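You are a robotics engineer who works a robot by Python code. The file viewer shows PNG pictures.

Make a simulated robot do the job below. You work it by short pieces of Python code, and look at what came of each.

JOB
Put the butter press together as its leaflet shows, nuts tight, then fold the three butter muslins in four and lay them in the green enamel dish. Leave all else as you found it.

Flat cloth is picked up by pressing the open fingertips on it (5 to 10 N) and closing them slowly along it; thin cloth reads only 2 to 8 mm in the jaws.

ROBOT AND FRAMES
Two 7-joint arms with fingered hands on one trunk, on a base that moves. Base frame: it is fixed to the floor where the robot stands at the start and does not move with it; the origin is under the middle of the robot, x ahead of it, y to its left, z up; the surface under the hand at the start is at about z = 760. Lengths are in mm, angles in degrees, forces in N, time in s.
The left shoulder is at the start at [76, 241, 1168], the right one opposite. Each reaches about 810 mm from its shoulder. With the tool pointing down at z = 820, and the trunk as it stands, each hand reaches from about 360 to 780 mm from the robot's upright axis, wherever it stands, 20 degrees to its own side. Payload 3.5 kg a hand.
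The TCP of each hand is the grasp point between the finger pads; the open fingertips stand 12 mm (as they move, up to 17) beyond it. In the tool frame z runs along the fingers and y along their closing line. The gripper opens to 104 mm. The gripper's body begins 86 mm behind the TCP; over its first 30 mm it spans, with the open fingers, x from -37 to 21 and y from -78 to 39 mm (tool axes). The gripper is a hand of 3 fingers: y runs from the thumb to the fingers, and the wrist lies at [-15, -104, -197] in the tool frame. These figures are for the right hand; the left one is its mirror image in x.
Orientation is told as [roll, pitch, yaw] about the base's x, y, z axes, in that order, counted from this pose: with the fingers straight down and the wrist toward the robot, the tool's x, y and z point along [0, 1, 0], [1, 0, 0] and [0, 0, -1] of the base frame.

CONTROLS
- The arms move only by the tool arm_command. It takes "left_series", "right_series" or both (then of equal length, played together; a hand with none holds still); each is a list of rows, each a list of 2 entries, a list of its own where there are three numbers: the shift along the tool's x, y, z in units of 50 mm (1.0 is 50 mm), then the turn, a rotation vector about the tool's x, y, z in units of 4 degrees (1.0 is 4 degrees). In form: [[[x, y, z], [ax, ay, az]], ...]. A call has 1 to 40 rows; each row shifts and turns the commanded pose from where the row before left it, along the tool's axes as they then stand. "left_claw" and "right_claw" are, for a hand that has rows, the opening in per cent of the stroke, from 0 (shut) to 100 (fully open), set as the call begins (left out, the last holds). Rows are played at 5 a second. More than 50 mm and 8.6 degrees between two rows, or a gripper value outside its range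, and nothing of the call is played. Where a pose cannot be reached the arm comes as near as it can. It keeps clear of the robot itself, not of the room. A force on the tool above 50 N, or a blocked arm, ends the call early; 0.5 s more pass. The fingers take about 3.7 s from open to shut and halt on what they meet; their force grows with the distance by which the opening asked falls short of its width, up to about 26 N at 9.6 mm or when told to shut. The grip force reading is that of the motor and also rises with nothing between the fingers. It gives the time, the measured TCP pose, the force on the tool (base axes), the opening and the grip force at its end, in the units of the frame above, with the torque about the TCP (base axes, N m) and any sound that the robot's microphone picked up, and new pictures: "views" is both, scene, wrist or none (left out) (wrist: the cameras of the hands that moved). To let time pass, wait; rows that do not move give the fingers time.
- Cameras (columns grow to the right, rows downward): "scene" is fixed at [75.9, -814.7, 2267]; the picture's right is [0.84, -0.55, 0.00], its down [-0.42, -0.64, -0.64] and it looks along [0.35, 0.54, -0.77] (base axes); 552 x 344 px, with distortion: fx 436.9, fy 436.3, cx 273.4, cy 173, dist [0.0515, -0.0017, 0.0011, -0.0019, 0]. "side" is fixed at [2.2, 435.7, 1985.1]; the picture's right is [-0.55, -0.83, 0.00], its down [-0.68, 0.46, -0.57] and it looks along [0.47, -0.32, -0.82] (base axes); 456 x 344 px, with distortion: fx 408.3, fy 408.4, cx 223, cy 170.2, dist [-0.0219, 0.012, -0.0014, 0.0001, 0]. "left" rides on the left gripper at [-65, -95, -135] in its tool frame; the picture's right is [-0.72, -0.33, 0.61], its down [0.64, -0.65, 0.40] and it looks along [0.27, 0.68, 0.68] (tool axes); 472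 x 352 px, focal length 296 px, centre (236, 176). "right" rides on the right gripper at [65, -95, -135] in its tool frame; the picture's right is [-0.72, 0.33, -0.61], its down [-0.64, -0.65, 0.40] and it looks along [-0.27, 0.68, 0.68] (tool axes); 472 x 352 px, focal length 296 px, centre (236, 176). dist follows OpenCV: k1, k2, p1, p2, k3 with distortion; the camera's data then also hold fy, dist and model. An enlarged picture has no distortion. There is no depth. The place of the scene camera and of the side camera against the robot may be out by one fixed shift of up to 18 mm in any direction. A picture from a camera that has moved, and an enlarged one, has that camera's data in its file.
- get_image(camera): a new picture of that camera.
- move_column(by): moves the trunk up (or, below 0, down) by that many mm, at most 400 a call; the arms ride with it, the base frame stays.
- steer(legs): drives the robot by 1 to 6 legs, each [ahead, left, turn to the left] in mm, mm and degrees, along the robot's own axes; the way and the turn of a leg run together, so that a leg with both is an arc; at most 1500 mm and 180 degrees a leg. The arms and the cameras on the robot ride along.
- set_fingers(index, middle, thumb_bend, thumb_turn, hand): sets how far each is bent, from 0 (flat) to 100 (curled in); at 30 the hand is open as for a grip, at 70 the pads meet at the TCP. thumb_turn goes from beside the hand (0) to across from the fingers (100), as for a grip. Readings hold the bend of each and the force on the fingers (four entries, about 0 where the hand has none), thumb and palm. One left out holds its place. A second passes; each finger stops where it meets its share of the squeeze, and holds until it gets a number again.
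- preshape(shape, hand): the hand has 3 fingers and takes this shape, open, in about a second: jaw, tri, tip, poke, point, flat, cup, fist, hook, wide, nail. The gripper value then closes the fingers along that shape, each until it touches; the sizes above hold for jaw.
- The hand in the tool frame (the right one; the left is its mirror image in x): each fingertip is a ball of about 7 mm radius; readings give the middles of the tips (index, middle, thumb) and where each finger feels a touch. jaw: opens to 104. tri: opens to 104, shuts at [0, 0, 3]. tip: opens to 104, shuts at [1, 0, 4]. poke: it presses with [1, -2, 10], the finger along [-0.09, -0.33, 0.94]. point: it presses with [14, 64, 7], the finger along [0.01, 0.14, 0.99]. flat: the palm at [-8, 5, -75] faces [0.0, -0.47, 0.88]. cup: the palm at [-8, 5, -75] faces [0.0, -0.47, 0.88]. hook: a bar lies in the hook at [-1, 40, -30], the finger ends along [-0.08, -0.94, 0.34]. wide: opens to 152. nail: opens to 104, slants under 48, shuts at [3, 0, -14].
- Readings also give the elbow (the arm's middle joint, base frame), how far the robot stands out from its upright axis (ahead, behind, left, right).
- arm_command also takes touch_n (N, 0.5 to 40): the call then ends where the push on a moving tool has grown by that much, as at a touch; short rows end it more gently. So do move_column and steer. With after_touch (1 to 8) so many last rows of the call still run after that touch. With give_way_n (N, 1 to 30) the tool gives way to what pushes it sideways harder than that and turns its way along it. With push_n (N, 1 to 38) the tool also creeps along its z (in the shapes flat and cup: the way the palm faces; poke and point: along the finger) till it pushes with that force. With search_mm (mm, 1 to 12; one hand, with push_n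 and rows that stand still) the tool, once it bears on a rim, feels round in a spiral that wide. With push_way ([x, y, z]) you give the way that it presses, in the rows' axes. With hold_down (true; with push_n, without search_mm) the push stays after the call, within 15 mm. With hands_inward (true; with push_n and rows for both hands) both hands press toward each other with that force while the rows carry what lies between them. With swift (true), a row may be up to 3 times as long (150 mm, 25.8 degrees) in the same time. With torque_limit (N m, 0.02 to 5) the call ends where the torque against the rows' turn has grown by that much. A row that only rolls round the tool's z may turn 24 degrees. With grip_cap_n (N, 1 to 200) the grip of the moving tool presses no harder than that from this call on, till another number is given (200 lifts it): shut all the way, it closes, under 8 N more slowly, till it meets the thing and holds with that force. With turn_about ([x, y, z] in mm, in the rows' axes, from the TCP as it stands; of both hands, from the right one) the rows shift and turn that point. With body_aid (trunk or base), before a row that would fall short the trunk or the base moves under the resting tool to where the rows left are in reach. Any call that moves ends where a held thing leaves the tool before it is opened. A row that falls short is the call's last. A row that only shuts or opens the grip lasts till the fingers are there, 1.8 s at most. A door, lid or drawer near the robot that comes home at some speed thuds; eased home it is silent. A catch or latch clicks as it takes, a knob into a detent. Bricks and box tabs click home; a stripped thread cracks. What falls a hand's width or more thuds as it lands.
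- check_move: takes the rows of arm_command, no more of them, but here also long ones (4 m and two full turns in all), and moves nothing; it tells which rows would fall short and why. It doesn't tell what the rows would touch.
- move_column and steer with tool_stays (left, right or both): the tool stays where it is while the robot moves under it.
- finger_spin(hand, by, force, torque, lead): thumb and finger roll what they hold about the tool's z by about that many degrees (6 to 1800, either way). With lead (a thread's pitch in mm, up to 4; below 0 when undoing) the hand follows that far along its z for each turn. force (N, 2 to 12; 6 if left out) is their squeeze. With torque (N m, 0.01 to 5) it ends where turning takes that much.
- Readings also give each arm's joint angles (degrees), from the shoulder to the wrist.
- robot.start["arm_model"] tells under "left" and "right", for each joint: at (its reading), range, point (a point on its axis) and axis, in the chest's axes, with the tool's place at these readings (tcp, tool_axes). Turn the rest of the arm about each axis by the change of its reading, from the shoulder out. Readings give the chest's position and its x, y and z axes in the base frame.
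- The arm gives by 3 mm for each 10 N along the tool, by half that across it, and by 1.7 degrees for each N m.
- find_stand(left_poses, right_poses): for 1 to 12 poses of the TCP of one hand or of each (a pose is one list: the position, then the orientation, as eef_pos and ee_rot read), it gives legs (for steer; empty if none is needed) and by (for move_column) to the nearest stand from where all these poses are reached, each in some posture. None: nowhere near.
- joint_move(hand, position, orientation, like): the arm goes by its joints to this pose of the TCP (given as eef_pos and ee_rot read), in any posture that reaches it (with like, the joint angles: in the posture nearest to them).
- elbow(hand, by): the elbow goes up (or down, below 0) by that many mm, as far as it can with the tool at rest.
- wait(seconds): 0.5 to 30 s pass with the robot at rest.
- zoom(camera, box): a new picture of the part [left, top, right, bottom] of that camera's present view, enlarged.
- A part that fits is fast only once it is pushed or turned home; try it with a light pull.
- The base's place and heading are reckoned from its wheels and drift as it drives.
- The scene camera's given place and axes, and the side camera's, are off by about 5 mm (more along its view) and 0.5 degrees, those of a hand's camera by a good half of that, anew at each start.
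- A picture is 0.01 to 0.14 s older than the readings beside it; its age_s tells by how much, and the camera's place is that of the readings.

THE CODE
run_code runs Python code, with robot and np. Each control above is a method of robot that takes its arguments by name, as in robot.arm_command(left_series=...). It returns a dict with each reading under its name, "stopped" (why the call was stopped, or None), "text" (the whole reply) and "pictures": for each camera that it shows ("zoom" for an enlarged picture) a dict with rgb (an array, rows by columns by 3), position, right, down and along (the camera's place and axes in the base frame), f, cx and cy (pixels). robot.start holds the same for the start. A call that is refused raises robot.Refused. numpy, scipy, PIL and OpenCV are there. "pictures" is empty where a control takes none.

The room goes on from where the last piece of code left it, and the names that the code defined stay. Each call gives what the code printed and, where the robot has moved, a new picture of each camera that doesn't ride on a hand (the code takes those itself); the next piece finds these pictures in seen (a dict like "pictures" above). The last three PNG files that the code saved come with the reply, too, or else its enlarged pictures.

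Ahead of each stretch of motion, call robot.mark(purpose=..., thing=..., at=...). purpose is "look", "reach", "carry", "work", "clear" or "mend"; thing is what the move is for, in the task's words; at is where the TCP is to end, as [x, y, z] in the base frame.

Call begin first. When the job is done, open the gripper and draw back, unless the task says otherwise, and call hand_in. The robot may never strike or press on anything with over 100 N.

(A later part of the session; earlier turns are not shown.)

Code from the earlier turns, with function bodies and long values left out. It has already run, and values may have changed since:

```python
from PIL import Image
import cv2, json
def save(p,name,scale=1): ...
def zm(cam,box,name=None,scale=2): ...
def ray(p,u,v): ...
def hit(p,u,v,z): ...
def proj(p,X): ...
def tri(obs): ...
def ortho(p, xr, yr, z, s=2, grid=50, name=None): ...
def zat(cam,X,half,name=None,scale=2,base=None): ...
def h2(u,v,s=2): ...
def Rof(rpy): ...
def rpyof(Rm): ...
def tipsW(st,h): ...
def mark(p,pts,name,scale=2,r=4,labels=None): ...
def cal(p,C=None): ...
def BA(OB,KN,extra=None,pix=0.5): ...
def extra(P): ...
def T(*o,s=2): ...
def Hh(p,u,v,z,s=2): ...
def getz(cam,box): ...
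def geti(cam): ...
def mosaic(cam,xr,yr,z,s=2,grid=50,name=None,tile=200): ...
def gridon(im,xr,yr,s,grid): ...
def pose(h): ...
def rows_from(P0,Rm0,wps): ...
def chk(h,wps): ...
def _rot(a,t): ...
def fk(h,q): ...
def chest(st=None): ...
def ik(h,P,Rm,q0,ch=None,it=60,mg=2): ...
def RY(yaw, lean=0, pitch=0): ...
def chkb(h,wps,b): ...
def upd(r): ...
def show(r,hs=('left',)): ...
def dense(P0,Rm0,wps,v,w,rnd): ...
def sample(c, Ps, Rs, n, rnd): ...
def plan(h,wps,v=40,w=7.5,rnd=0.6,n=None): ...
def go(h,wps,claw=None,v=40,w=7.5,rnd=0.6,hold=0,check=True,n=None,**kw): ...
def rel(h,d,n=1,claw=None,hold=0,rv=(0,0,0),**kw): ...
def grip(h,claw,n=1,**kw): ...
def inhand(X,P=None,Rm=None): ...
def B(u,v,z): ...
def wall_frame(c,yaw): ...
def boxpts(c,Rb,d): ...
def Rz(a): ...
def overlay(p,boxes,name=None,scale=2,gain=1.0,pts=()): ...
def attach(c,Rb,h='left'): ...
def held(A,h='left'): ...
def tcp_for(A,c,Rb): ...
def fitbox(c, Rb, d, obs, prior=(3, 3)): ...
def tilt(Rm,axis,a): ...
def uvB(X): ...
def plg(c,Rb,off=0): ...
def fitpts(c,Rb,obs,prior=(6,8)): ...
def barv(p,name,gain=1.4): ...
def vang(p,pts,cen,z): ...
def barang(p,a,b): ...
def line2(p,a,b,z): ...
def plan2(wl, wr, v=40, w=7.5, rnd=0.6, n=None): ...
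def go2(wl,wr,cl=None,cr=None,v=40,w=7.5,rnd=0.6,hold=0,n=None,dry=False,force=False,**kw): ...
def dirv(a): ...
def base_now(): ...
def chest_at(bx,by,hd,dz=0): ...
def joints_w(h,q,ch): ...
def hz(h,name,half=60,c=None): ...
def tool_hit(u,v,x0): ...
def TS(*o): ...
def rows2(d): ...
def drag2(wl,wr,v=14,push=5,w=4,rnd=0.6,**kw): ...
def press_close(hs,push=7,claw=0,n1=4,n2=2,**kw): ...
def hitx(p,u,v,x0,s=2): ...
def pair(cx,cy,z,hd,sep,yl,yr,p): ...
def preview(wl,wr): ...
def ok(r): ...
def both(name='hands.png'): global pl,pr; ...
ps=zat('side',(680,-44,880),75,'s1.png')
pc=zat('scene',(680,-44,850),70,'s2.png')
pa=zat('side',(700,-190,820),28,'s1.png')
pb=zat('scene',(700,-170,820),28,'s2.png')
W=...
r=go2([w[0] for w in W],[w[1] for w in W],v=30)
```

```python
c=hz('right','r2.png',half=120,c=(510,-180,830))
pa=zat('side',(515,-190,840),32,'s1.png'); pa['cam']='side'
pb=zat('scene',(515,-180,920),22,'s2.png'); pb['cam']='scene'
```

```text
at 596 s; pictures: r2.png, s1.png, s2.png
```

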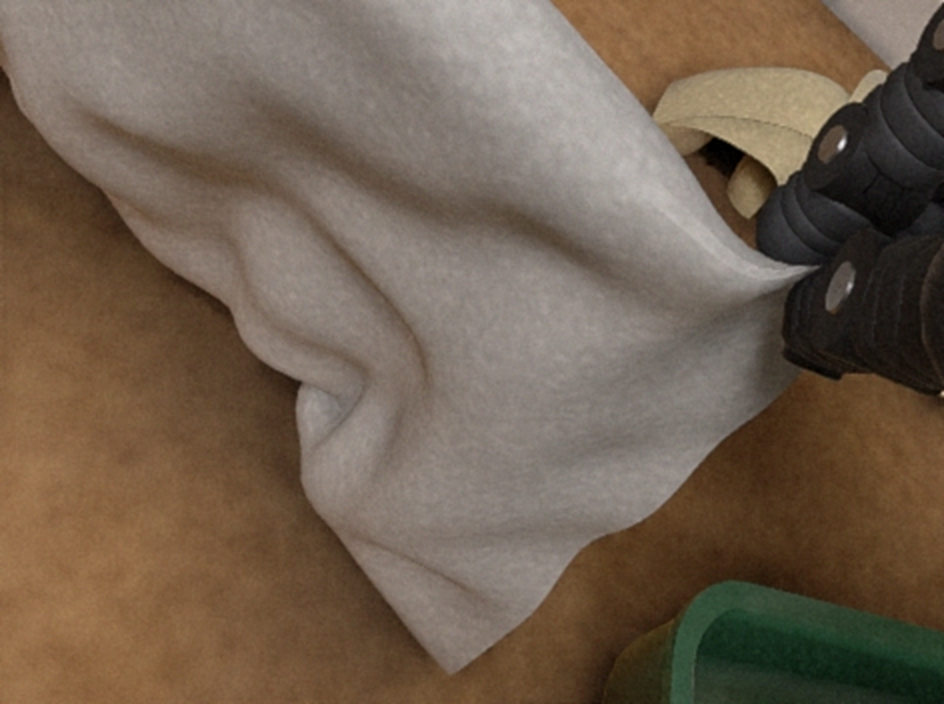

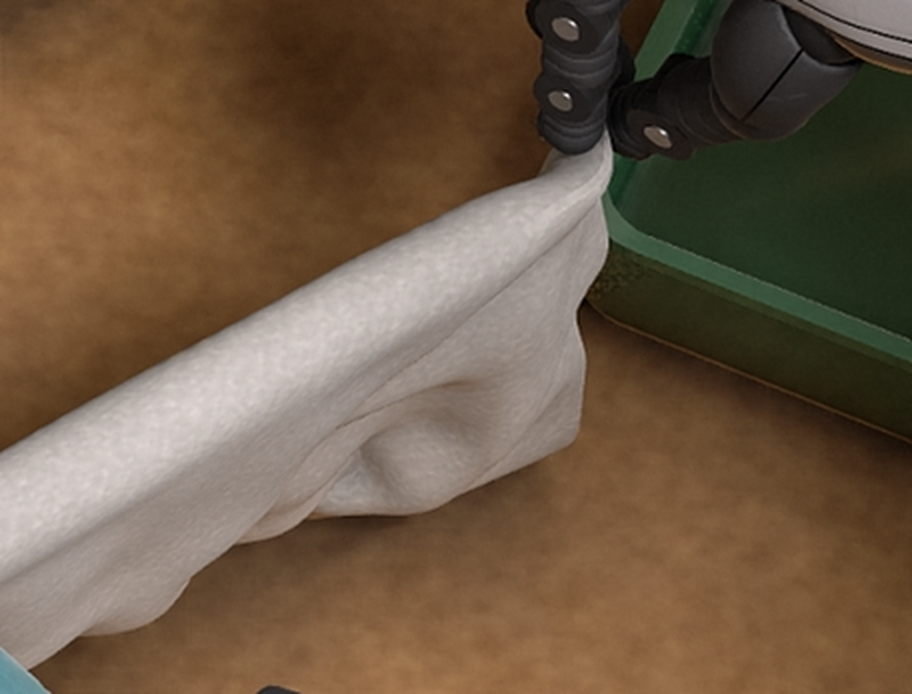

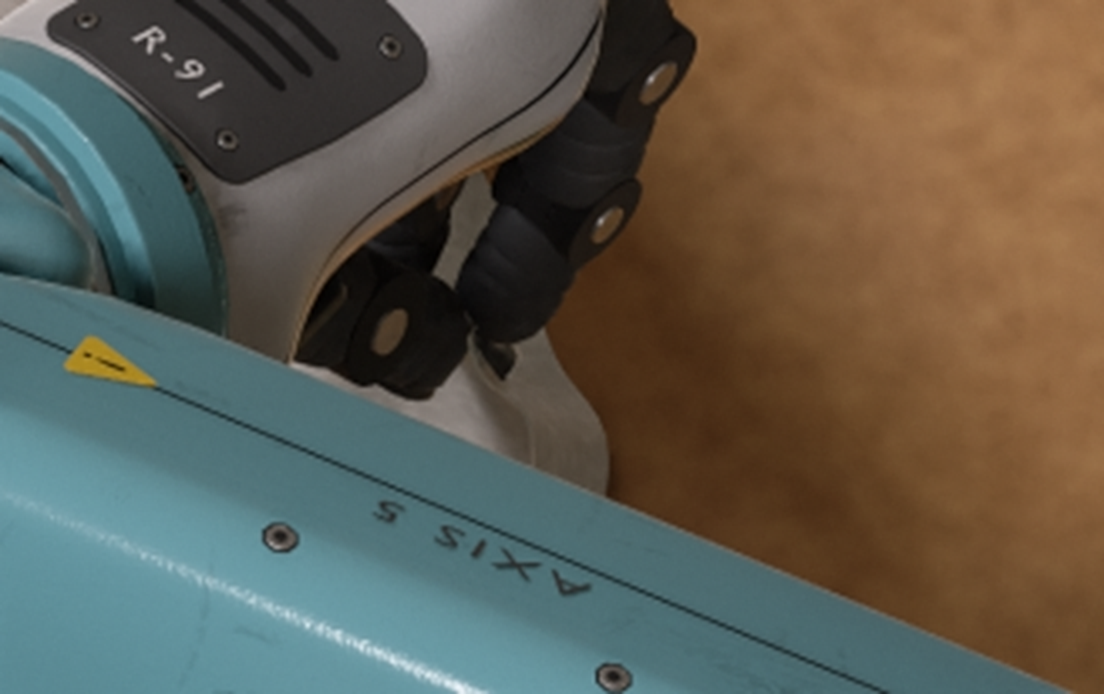

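```python
print('tip',TS((c,452,672),(pa,577,437)))
print('bulge',TS((c,540,600),(pa,584,370)),TS((c,650,515),(pa,605,250)))
print('knee',TS((c,305,490),(pa,430,512)))
```

```text
tip (array([ 506.4, -209.3,  784.8]), array([0.5, 0.5]))
bulge (array([ 508.4, -205.8,  819.5]), array([2.1, 2.1])) (array([ 508.6, -202.5,  867.8]), array([0.5, 0.5]))
knee (array([ 502.5, -156.5,  803. ]), array([0.1, 0.1]))
at 596 s; pictures: none, as the robot has not moved
```

```python
robot.mark(purpose='mend',thing='grey butter muslin',at=[655,90,1040])
wl=[((560,90,1012),RY(-4,0,28)),((615,90,1040),RY(-4,0,38)),((657,90,1040),RY(-4,0,41))]
wr=[((560,-174,953),RY(10,0,16)),((615,-171,957),RY(8,0,20)),((657,-171,957),RY(8,0,23))]
r=go2(wl,wr,v=30,hold=2); ok(r)
ps=zat('side',(670,-44,860),75,'s1.png'); ps['cam']='side'
pc=zat('scene',(670,-44,850),70,'s2.png'); pc['cam']='scene'
both()
```

```text
t 598.7 stopped: None
left pos [658.0, 89.2, 1039.9] rot [-0.3, -41.1, -4.1] F [-1.8, -0.4, -0.2] T [0.05, -0.08, 0.01] gap 0.0 gf 25.5 tips [[-6.0, -0.4, 3.1], [11.0, -5.6, 1.4], [-0.1, -8.8, 0.8]] ff [0.0, 0.0, 0.0, 0.0, 0.0, 0.0] q [92.9, 41.6, -88.5, 96.7, 13.7, -32.4, 75.3]
right pos [657.7, -170.9, 957.3] rot [0.0, -23.1, 7.8] F [-1.0, 0.3, 0.0] T [0.05, -0.11, 0.0] gap 0.0 gf 25.8 tips [[7.3, 0.6, 3.5], [-10.4, 4.2, 4.9], [-3.6, -8.1, 3.0]] ff [0.1, 0.0, 0.0, 0.0, 0.1, 0.0] q [88.5, 33.0, -88.9, 110.8, 19.5, -89.0, 90.9]
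left_mean force: [-1.98, -0.4, -0.24] | right_mean force: [-0.92, 0.37, 0.26] | left joints allow a turn about the tool's z of: [130.0, -180.0] | right joints allow a turn about the tool's z of: [90.0, -230.0]
elbows [208.0, 258.0, 1133.0] [496.0, -489.0, 1109.0]
at 601 s; pictures: scene, side, s1.png, s2.png, hands.png
```

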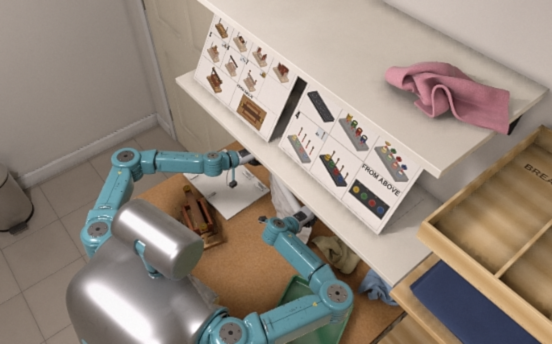

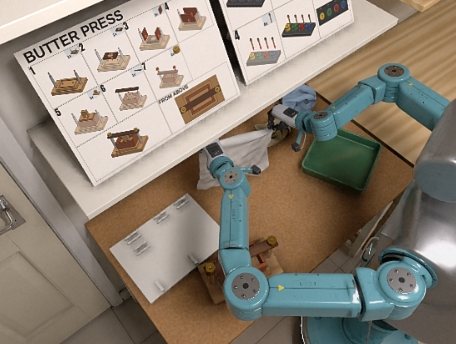

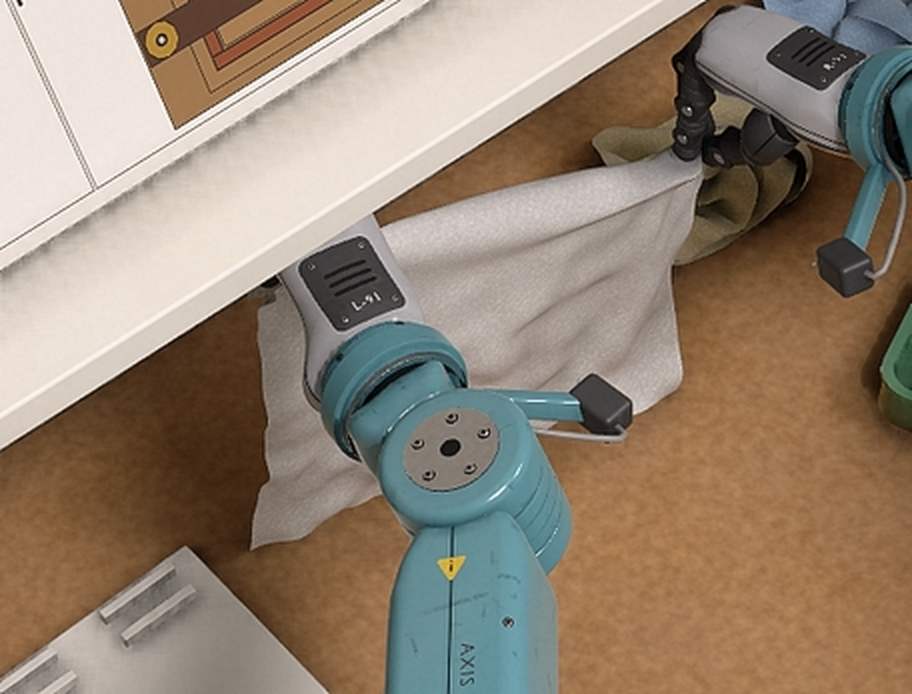

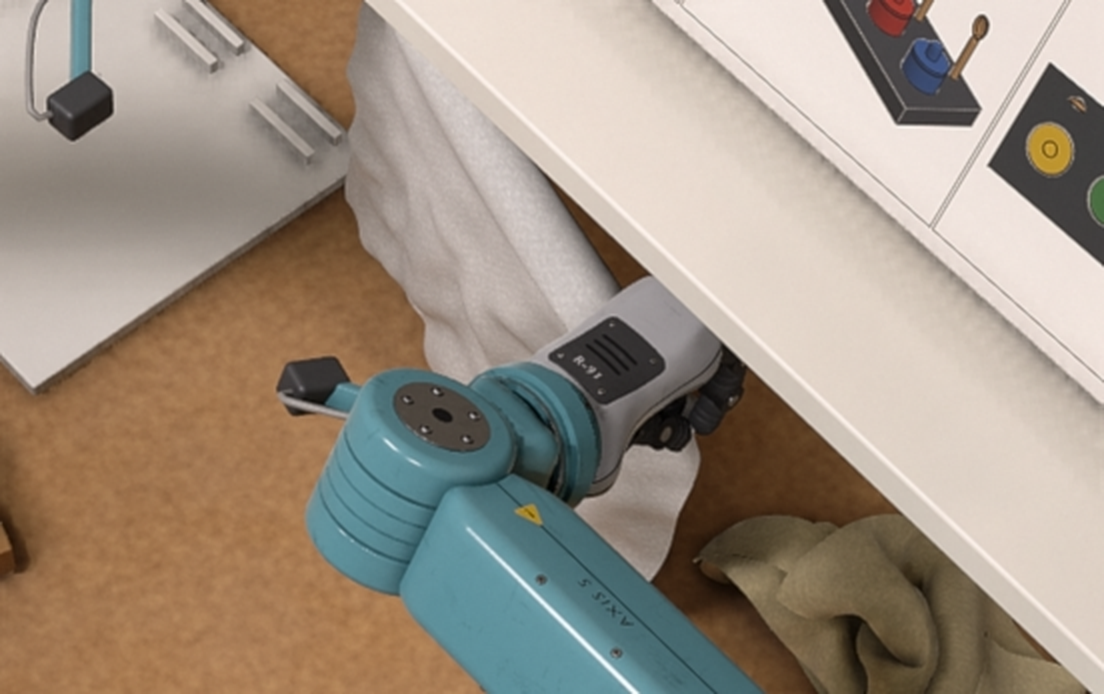

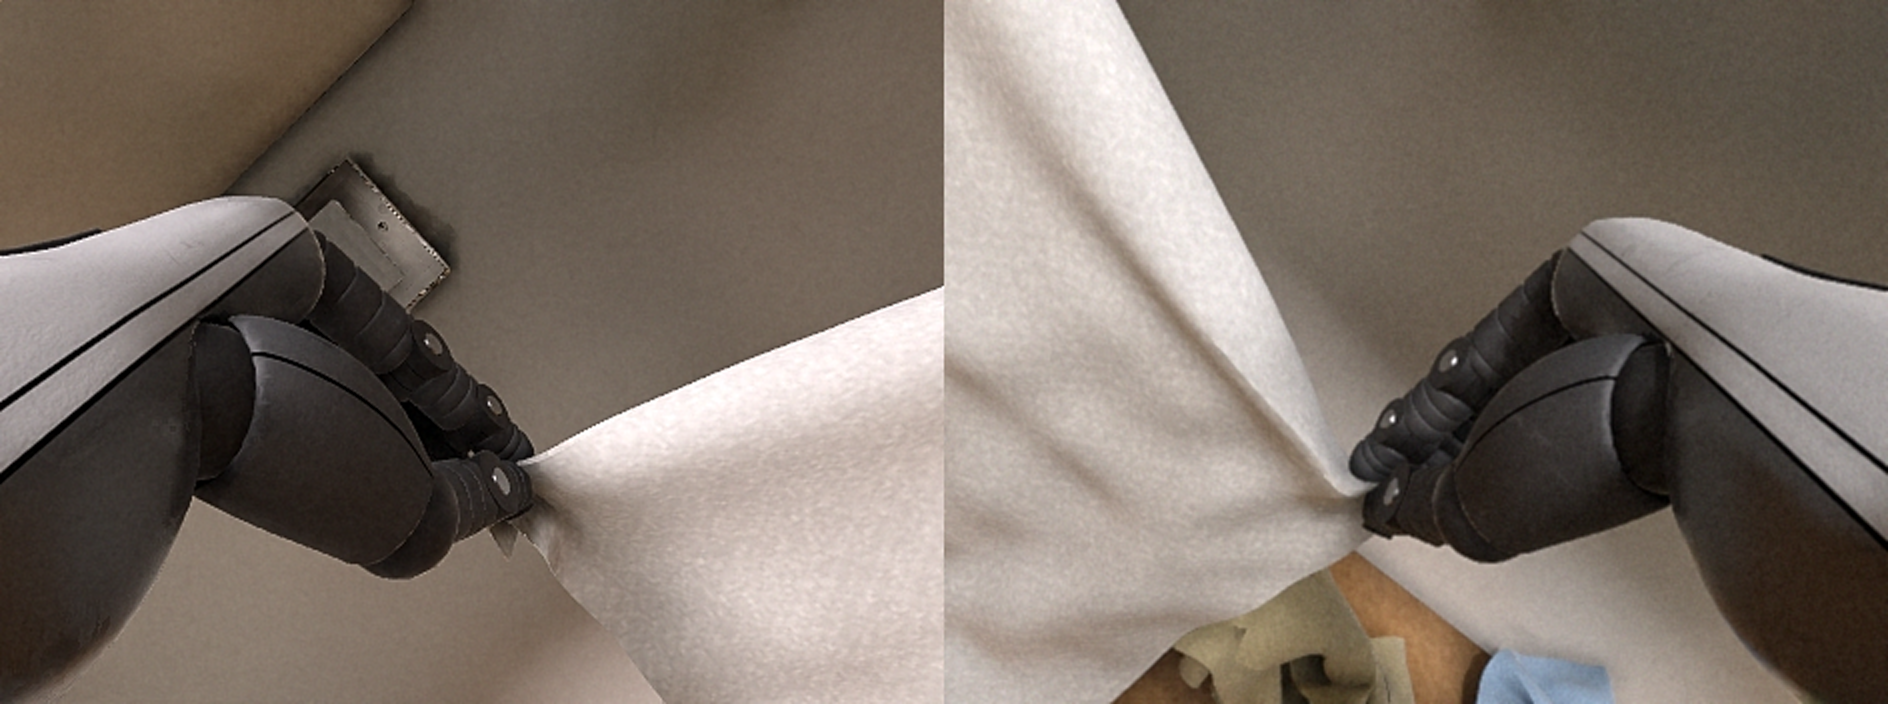

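```python
for z in (762,775,790): print(z,Hh(ps,252,549,z),Hh(ps,680,385,z),Hh(ps,640,410,z),Hh(ps,380,492,z))
print(TS((ps,252,549),(pc,347,195)),TS((ps,252,549),(pc,362,245)))
pa=zat('side',(640,-150,790),36,'s1.png'); pa['cam']='side'
pb=zat('scene',(650,-150,790),30,'s2.png'); pb['cam']='scene'
c=hz('right','r2.png',half=150,c=(650,-150,800))
```

```text
762 [679.2 103.7 762. ] [ 634.6 -170.7  762. ] [ 633.3 -139.8  762. ] [670.8  21.2 762. ]
775 [672.  107.3 775. ] [ 627.9 -164.2  775. ] [ 626.6 -133.6  775. ] [663.8  25.6 775. ]
790 [663.8 111.5 790. ] [ 620.2 -156.6  790. ] [ 619.  -126.5  790. ] [655.7  30.8 790. ]
(array([665.3, 116.9, 786.2]), array([0.1, 0.1])) (array([674.3, 107.8, 754.3]), array([7.6, 7.6]))
at 601 s; pictures: s1.png, s2.png, r2.png
```

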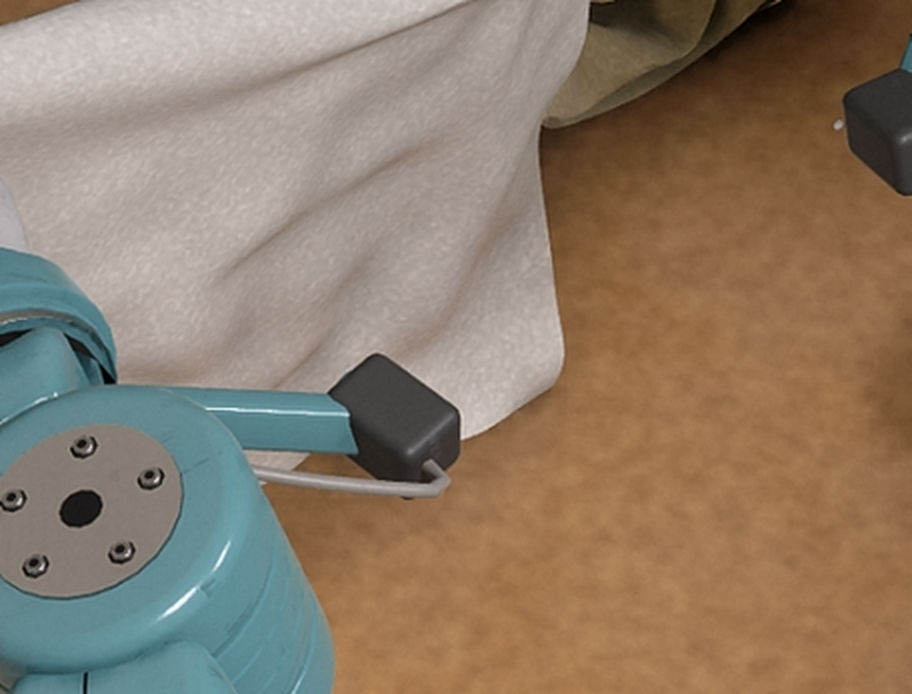

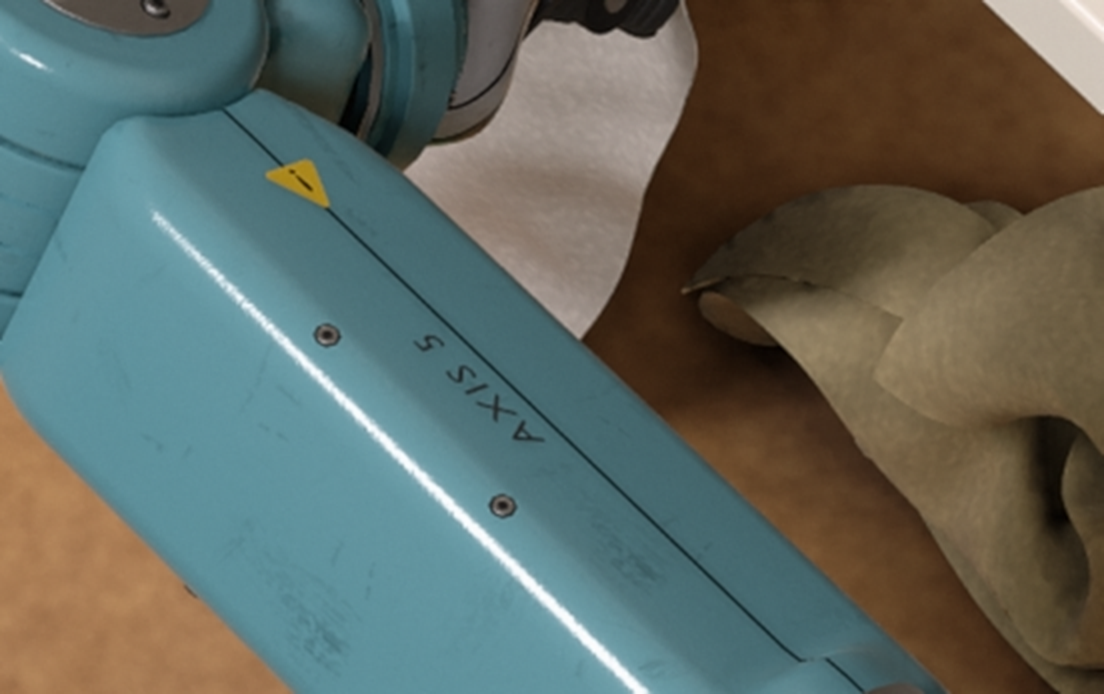

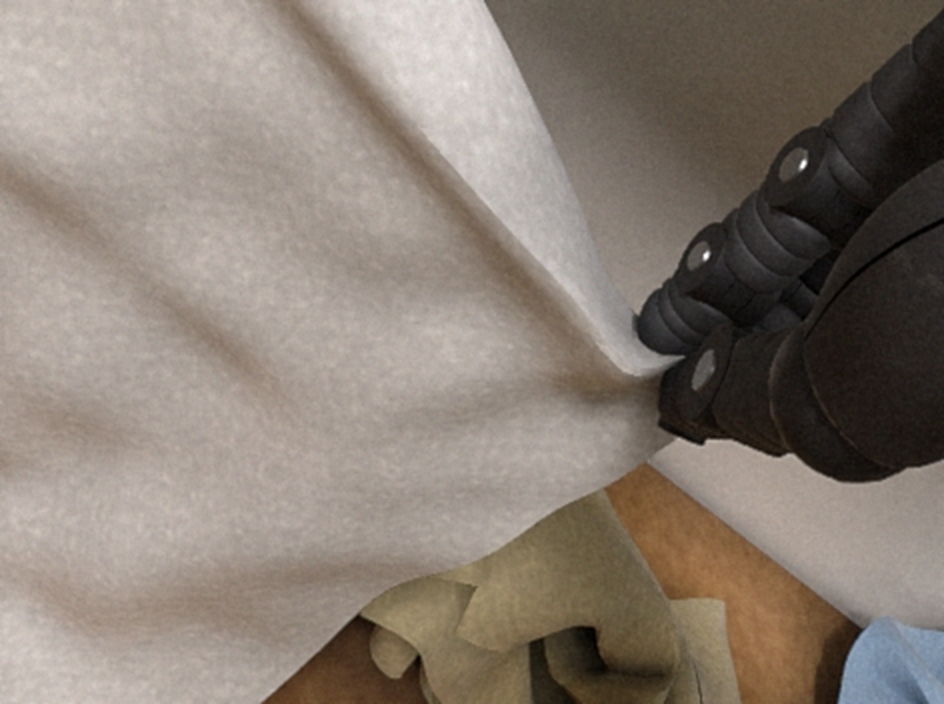

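```python
pa=zat('side',(630,-160,772),14,'s1.png'); pa['cam']='side'
im=pa['rgb'].astype(float); im=np.clip((im-40)*1.6,0,255).astype(np.uint8); Image.fromarray(cv2.resize(im,None,fx=2,fy=2,interpolation=cv2.INTER_CUBIC)).save('s1.png')
```

```text
at 601 s; pictures: s1.png
```

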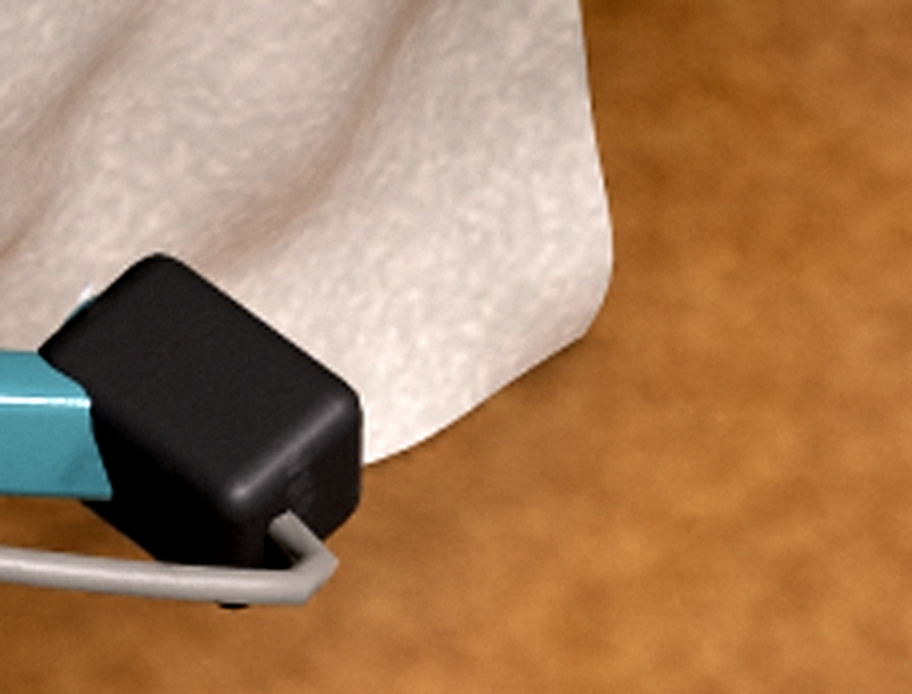

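```python
robot.mark(purpose='work',thing='grey butter muslin',at=[482,89,890])
wl=[((645,89,1016),RY(-4,0,37)),((590,89,992),RY(-4,0,29)),((538,89,964),RY(-4,0,21)),((497,89,923),RY(-4,0,12)),((482,89,890),RY(-4,0,7))]
wr=[((646,-176,955),RY(8,0,22)),((598,-176,931),RY(9,0,18)),((551,-176,904),RY(11,0,13)),((506,-176,862),RY(14,0,8)),((486,-176,829),RY(15,0,5))]
r=go2(wl,wr,v=28); ok(r)
both()
a=mosaic('side',(420,700),(-260,140),762,s=2.4,grid=50,name='m_side.png')
b=mosaic('scene',(420,700),(-260,140),762,s=2.4,grid=50,name='m_scene.png')
```

```text
t 603.9 stopped: None
left pos [481.5, 90.0, 890.1] rot [0.2, -6.9, -3.7] F [0.0, -0.9, -0.2] T [0.03, -0.02, 0.04] gap 0.0 gf 26.1 tips [[-6.4, 1.0, 3.9], [10.3, -5.7, 1.2], [-0.3, -7.3, 1.0]] ff [0.0, 0.0, 0.0, 0.0, 0.0, 0.0] q [96.6, 54.1, -104.2, 119.1, 41.0, -48.8, 62.2]
right pos [485.5, -175.9, 828.6] rot [0.2, -5.3, 14.8] F [-0.3, 1.2, 0.8] T [-0.06, -0.01, -0.04] gap 0.0 gf 25.7 tips [[7.3, 0.6, 3.5], [-9.9, 4.2, 5.0], [-3.6, -8.1, 3.0]] ff [0.1, 0.0, 0.0, 0.1, 0.0, 0.1] q [74.2, 30.0, -96.5, 125.8, 19.6, -96.5, 100.9]
left joints allow a turn about the tool's z of: [20.0, -130.0] | right joints allow a turn about the tool's z of: [70.0, -80.0]
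elbows [150.0, 290.0, 1143.0] [476.0, -481.0, 1040.0]
at 604 s; pictures: scene, side, hands.png, m_side.png, m_scene.png
```

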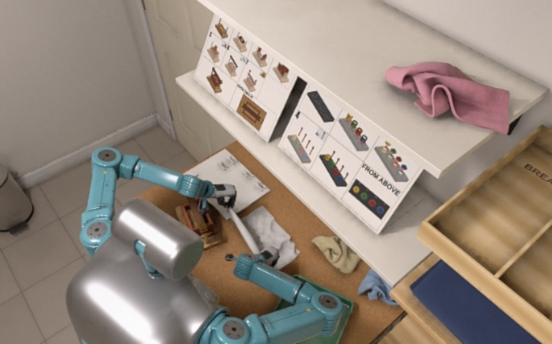

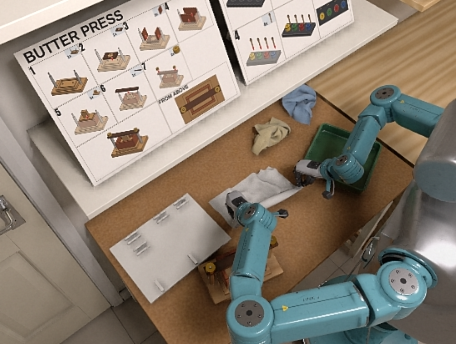

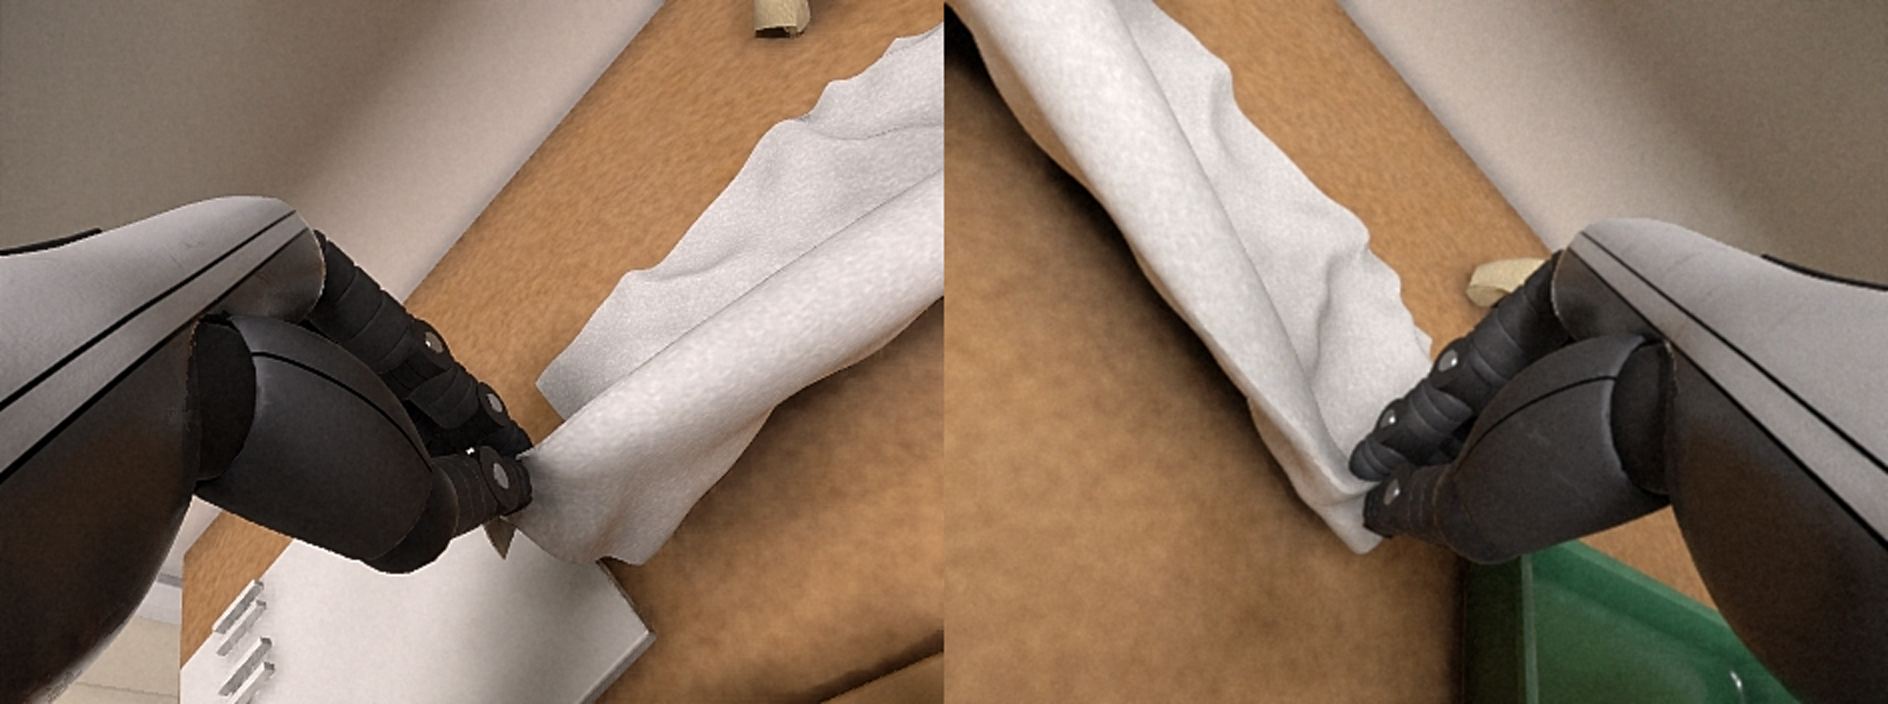

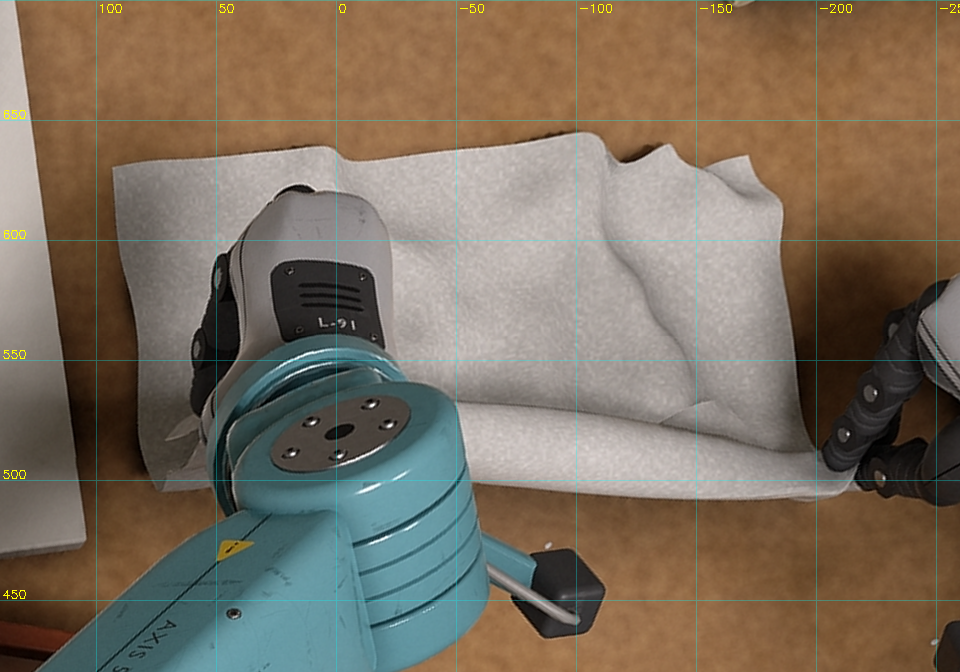

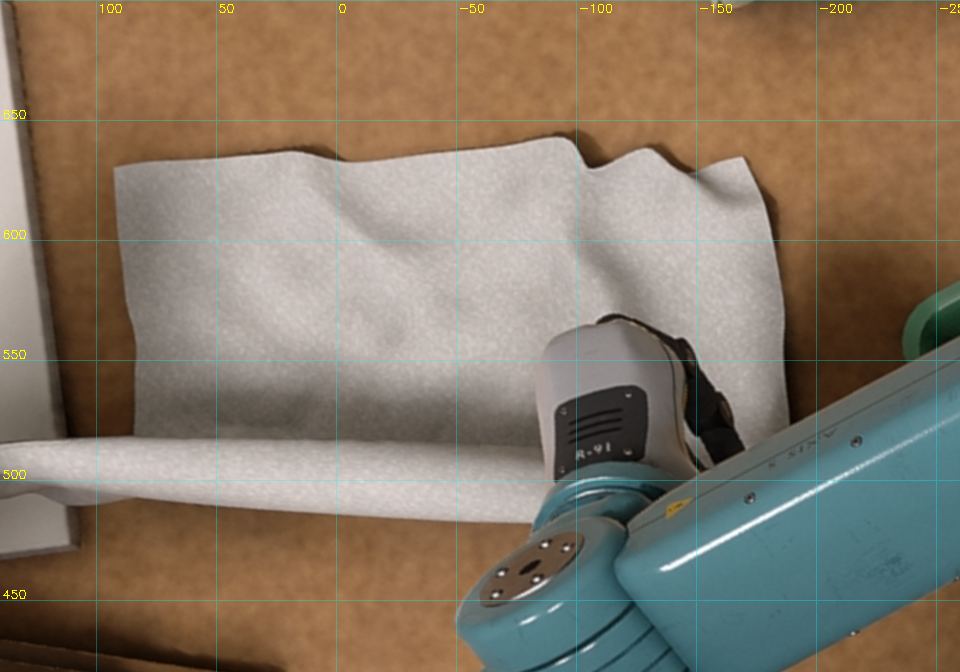

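```python
robot.mark(purpose='work',thing='grey butter muslin',at=[590,96,779])
wl=[((526,91,886),RY(-3,0,8)),((580,93,852),RY(-2,0,8)),((620,95,812),RY(0,0,8)),((606,96,791),RY(0,0,4)),((590,96,779),RY(0,0,0))]
wr=[((500,-173,827),RY(12,0,6)),((530,-168,817),RY(8,0,7)),((557,-164,803),RY(4,0,7)),((543,-162,789),RY(2,0,4)),((528,-162,779),RY(0,0,0))]
r=go2(wl,wr,v=20,rnd=0.4); ok(r)
both()
a=mosaic('side',(420,700),(-260,140),762,s=2.4,grid=50,name='m_side.png')
b=mosaic('scene',(420,700),(-260,140),762,s=2.4,grid=50,name='m_scene.png')
```

```text
t 607.1 stopped: None
left pos [590.1, 95.2, 778.9] rot [0.0, -0.4, -0.2] F [0.8, -0.7, 0.0] T [0.07, 0.1, 0.02] gap 0.0 gf 25.9 tips [[-6.4, 1.0, 3.9], [10.8, -6.1, 1.0], [-0.3, -7.3, 1.0]] ff [0.0, 0.0, 0.1, 0.1, 0.0, 0.0] q [87.9, 28.7, -107.9, 76.0, 53.7, -35.7, 51.3]
right pos [528.7, -161.8, 779.4] rot [-0.1, 0.1, 0.0] F [0.1, 0.3, 1.8] T [-0.07, -0.07, -0.03] gap 0.0 gf 26.1 tips [[7.3, 0.6, 3.5], [-9.9, 4.2, 5.0], [-4.0, -7.6, 3.5]] ff [0.0, 0.0, 0.1, 0.1, 0.0, 0.0] q [70.1, 23.6, -92.2, 106.1, 24.4, -94.1, 104.5]
left joints allow a turn about the tool's z of: [10.0, -100.0] | right joints allow a turn about the tool's z of: [90.0, -80.0]
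elbows [253.0, 213.0, 1096.0] [468.0, -450.0, 1018.0]
at 607 s; pictures: scene, side, hands.png, m_side.png, m_scene.png
```

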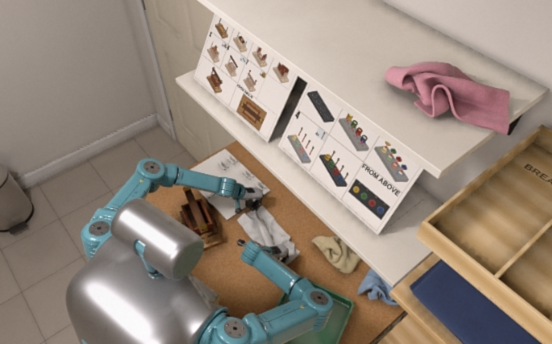

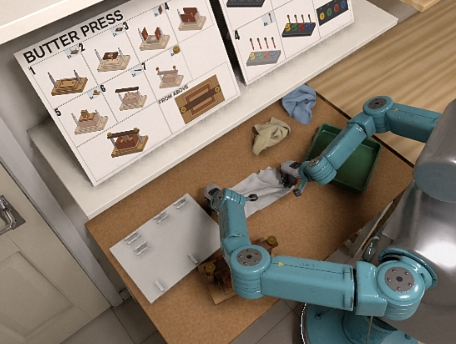

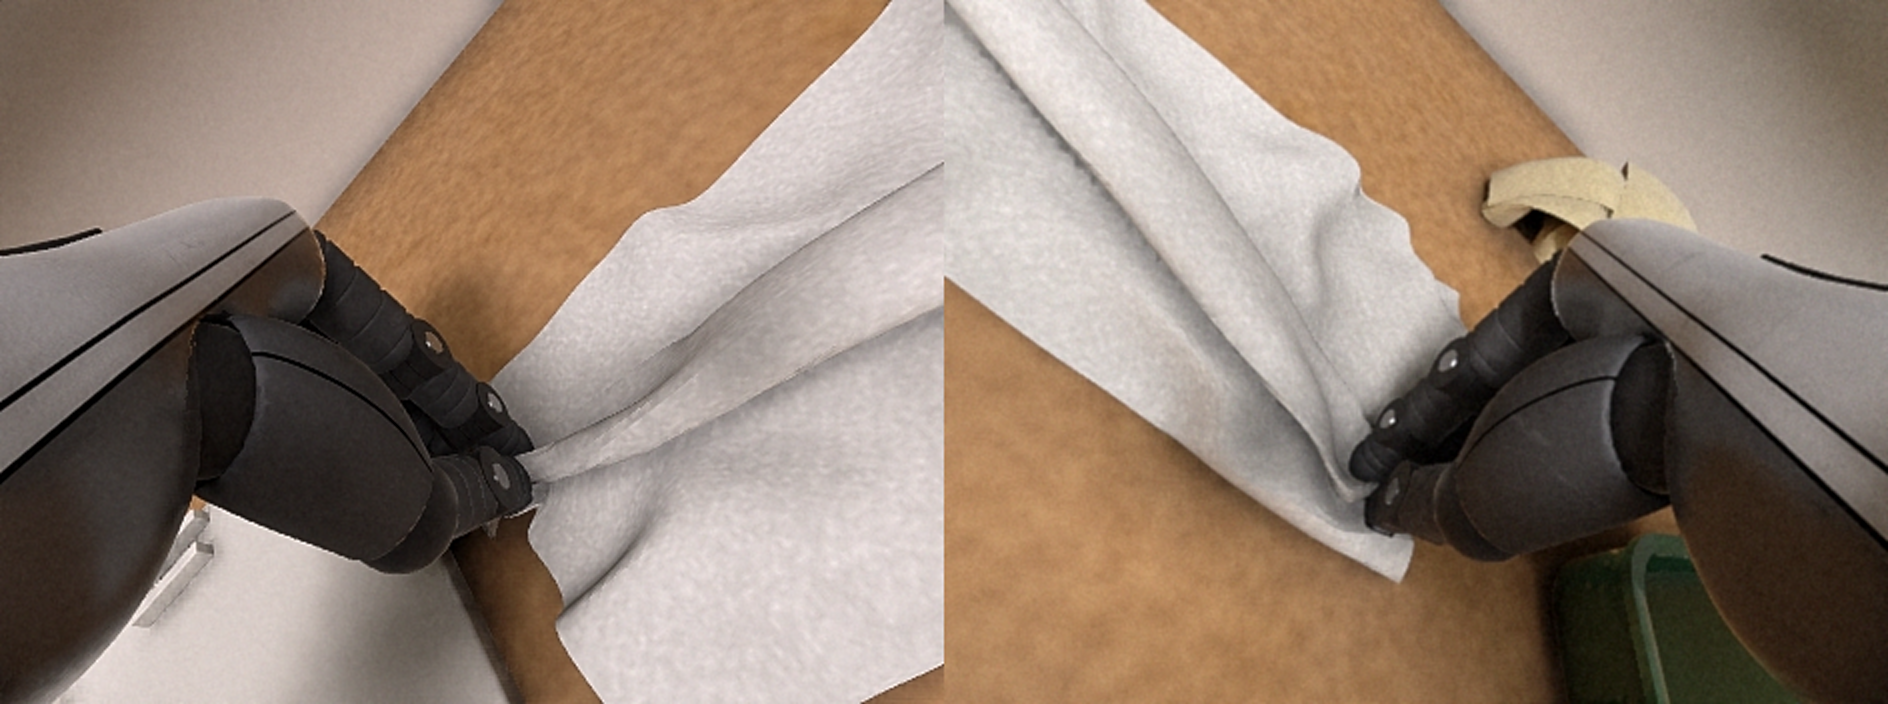

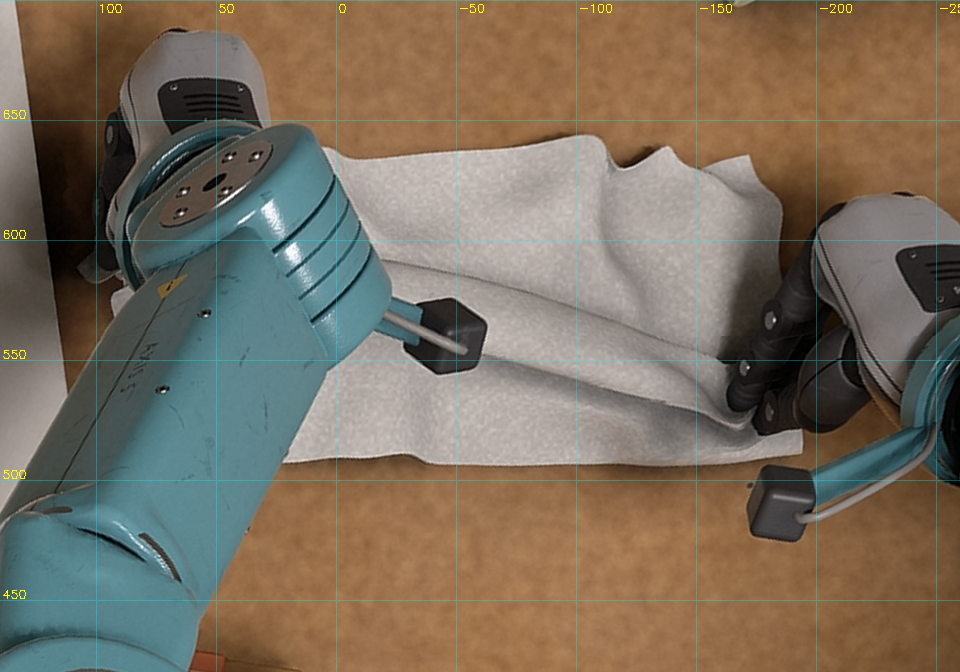

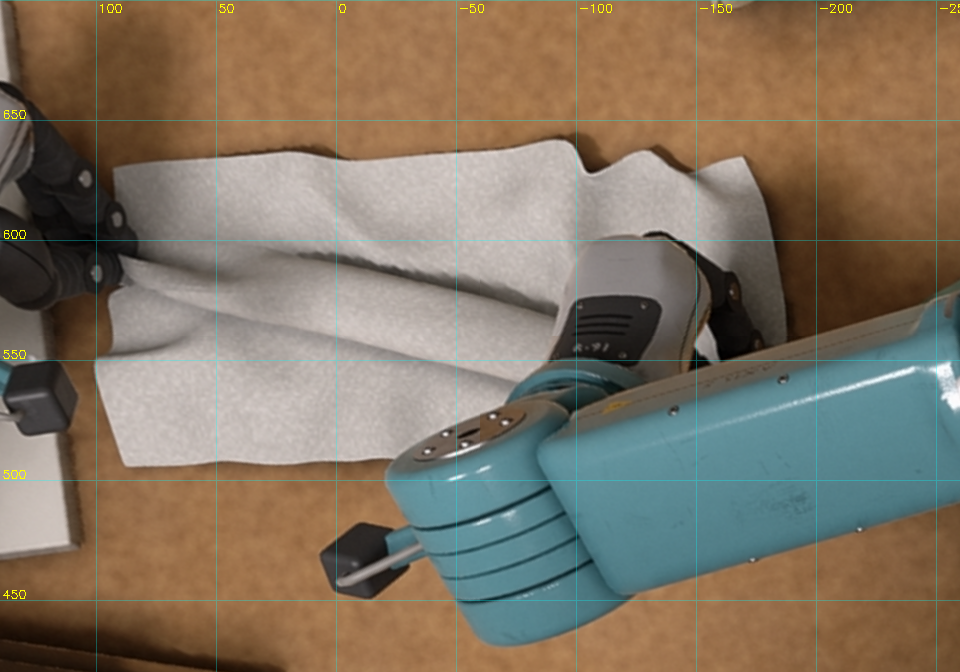

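```python
robot.mark(purpose='mend',thing='grey butter muslin',at=[588,96,776])
wl=[((560,95,828),RY(0,0,4)),((503,93,868),RY(-2,0,8)),((550,94,845),RY(-1,0,6)),((580,95,802),RY(0,0,2)),((588,96,776),RY(0,0,0))]
wr=[((505,-166,803),RY(3,0,3)),((482,-169,812),RY(7,0,4)),((500,-166,807),RY(4,0,3)),((519,-163,792),RY(1,0,1)),((526,-162,777),RY(0,0,0))]
r=go2(wl,wr,v=20,rnd=0.3); ok(r)
both()
a=mosaic('side',(420,700),(-260,140),762,s=2.4,grid=50,name='m_side.png')
b=mosaic('scene',(420,700),(-260,140),762,s=2.4,grid=50,name='m_scene.png')
```

```text
t 610.5 stopped: None
left pos [589.1, 95.2, 778.7] rot [0.1, 0.0, -0.2] F [0.9, -1.0, 3.4] T [-0.05, 0.06, -0.04] gap 0.0 gf 26.5 tips [[-5.5, 1.2, 3.2], [10.8, -6.1, 1.0], [-0.3, -7.3, 1.0]] ff [0.1, 0.0, 0.0, 0.0, 0.1, 0.0] q [88.3, 28.5, -108.8, 75.7, 54.5, -35.5, 51.3]
right pos [525.6, -162.6, 777.5] rot [0.1, -0.2, 0.1] F [-0.3, 0.4, 1.7] T [-0.07, 0.03, -0.02] gap 0.0 gf 25.8 tips [[7.3, 0.6, 3.5], [-9.9, 4.2, 5.0], [-4.0, -7.6, 3.5]] ff [0.0, 0.0, 0.0, 0.0, 0.0, 0.0] q [69.6, 23.7, -92.6, 106.6, 23.6, -94.0, 105.0]
left joints allow a turn about the tool's z of: [10.0, -90.0] | right joints allow a turn about the tool's z of: [90.0, -80.0]
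elbows [254.0, 212.0, 1098.0] [466.0, -451.0, 1016.0]
at 611 s; pictures: scene, side, hands.png, m_side.png, m_scene.png
```

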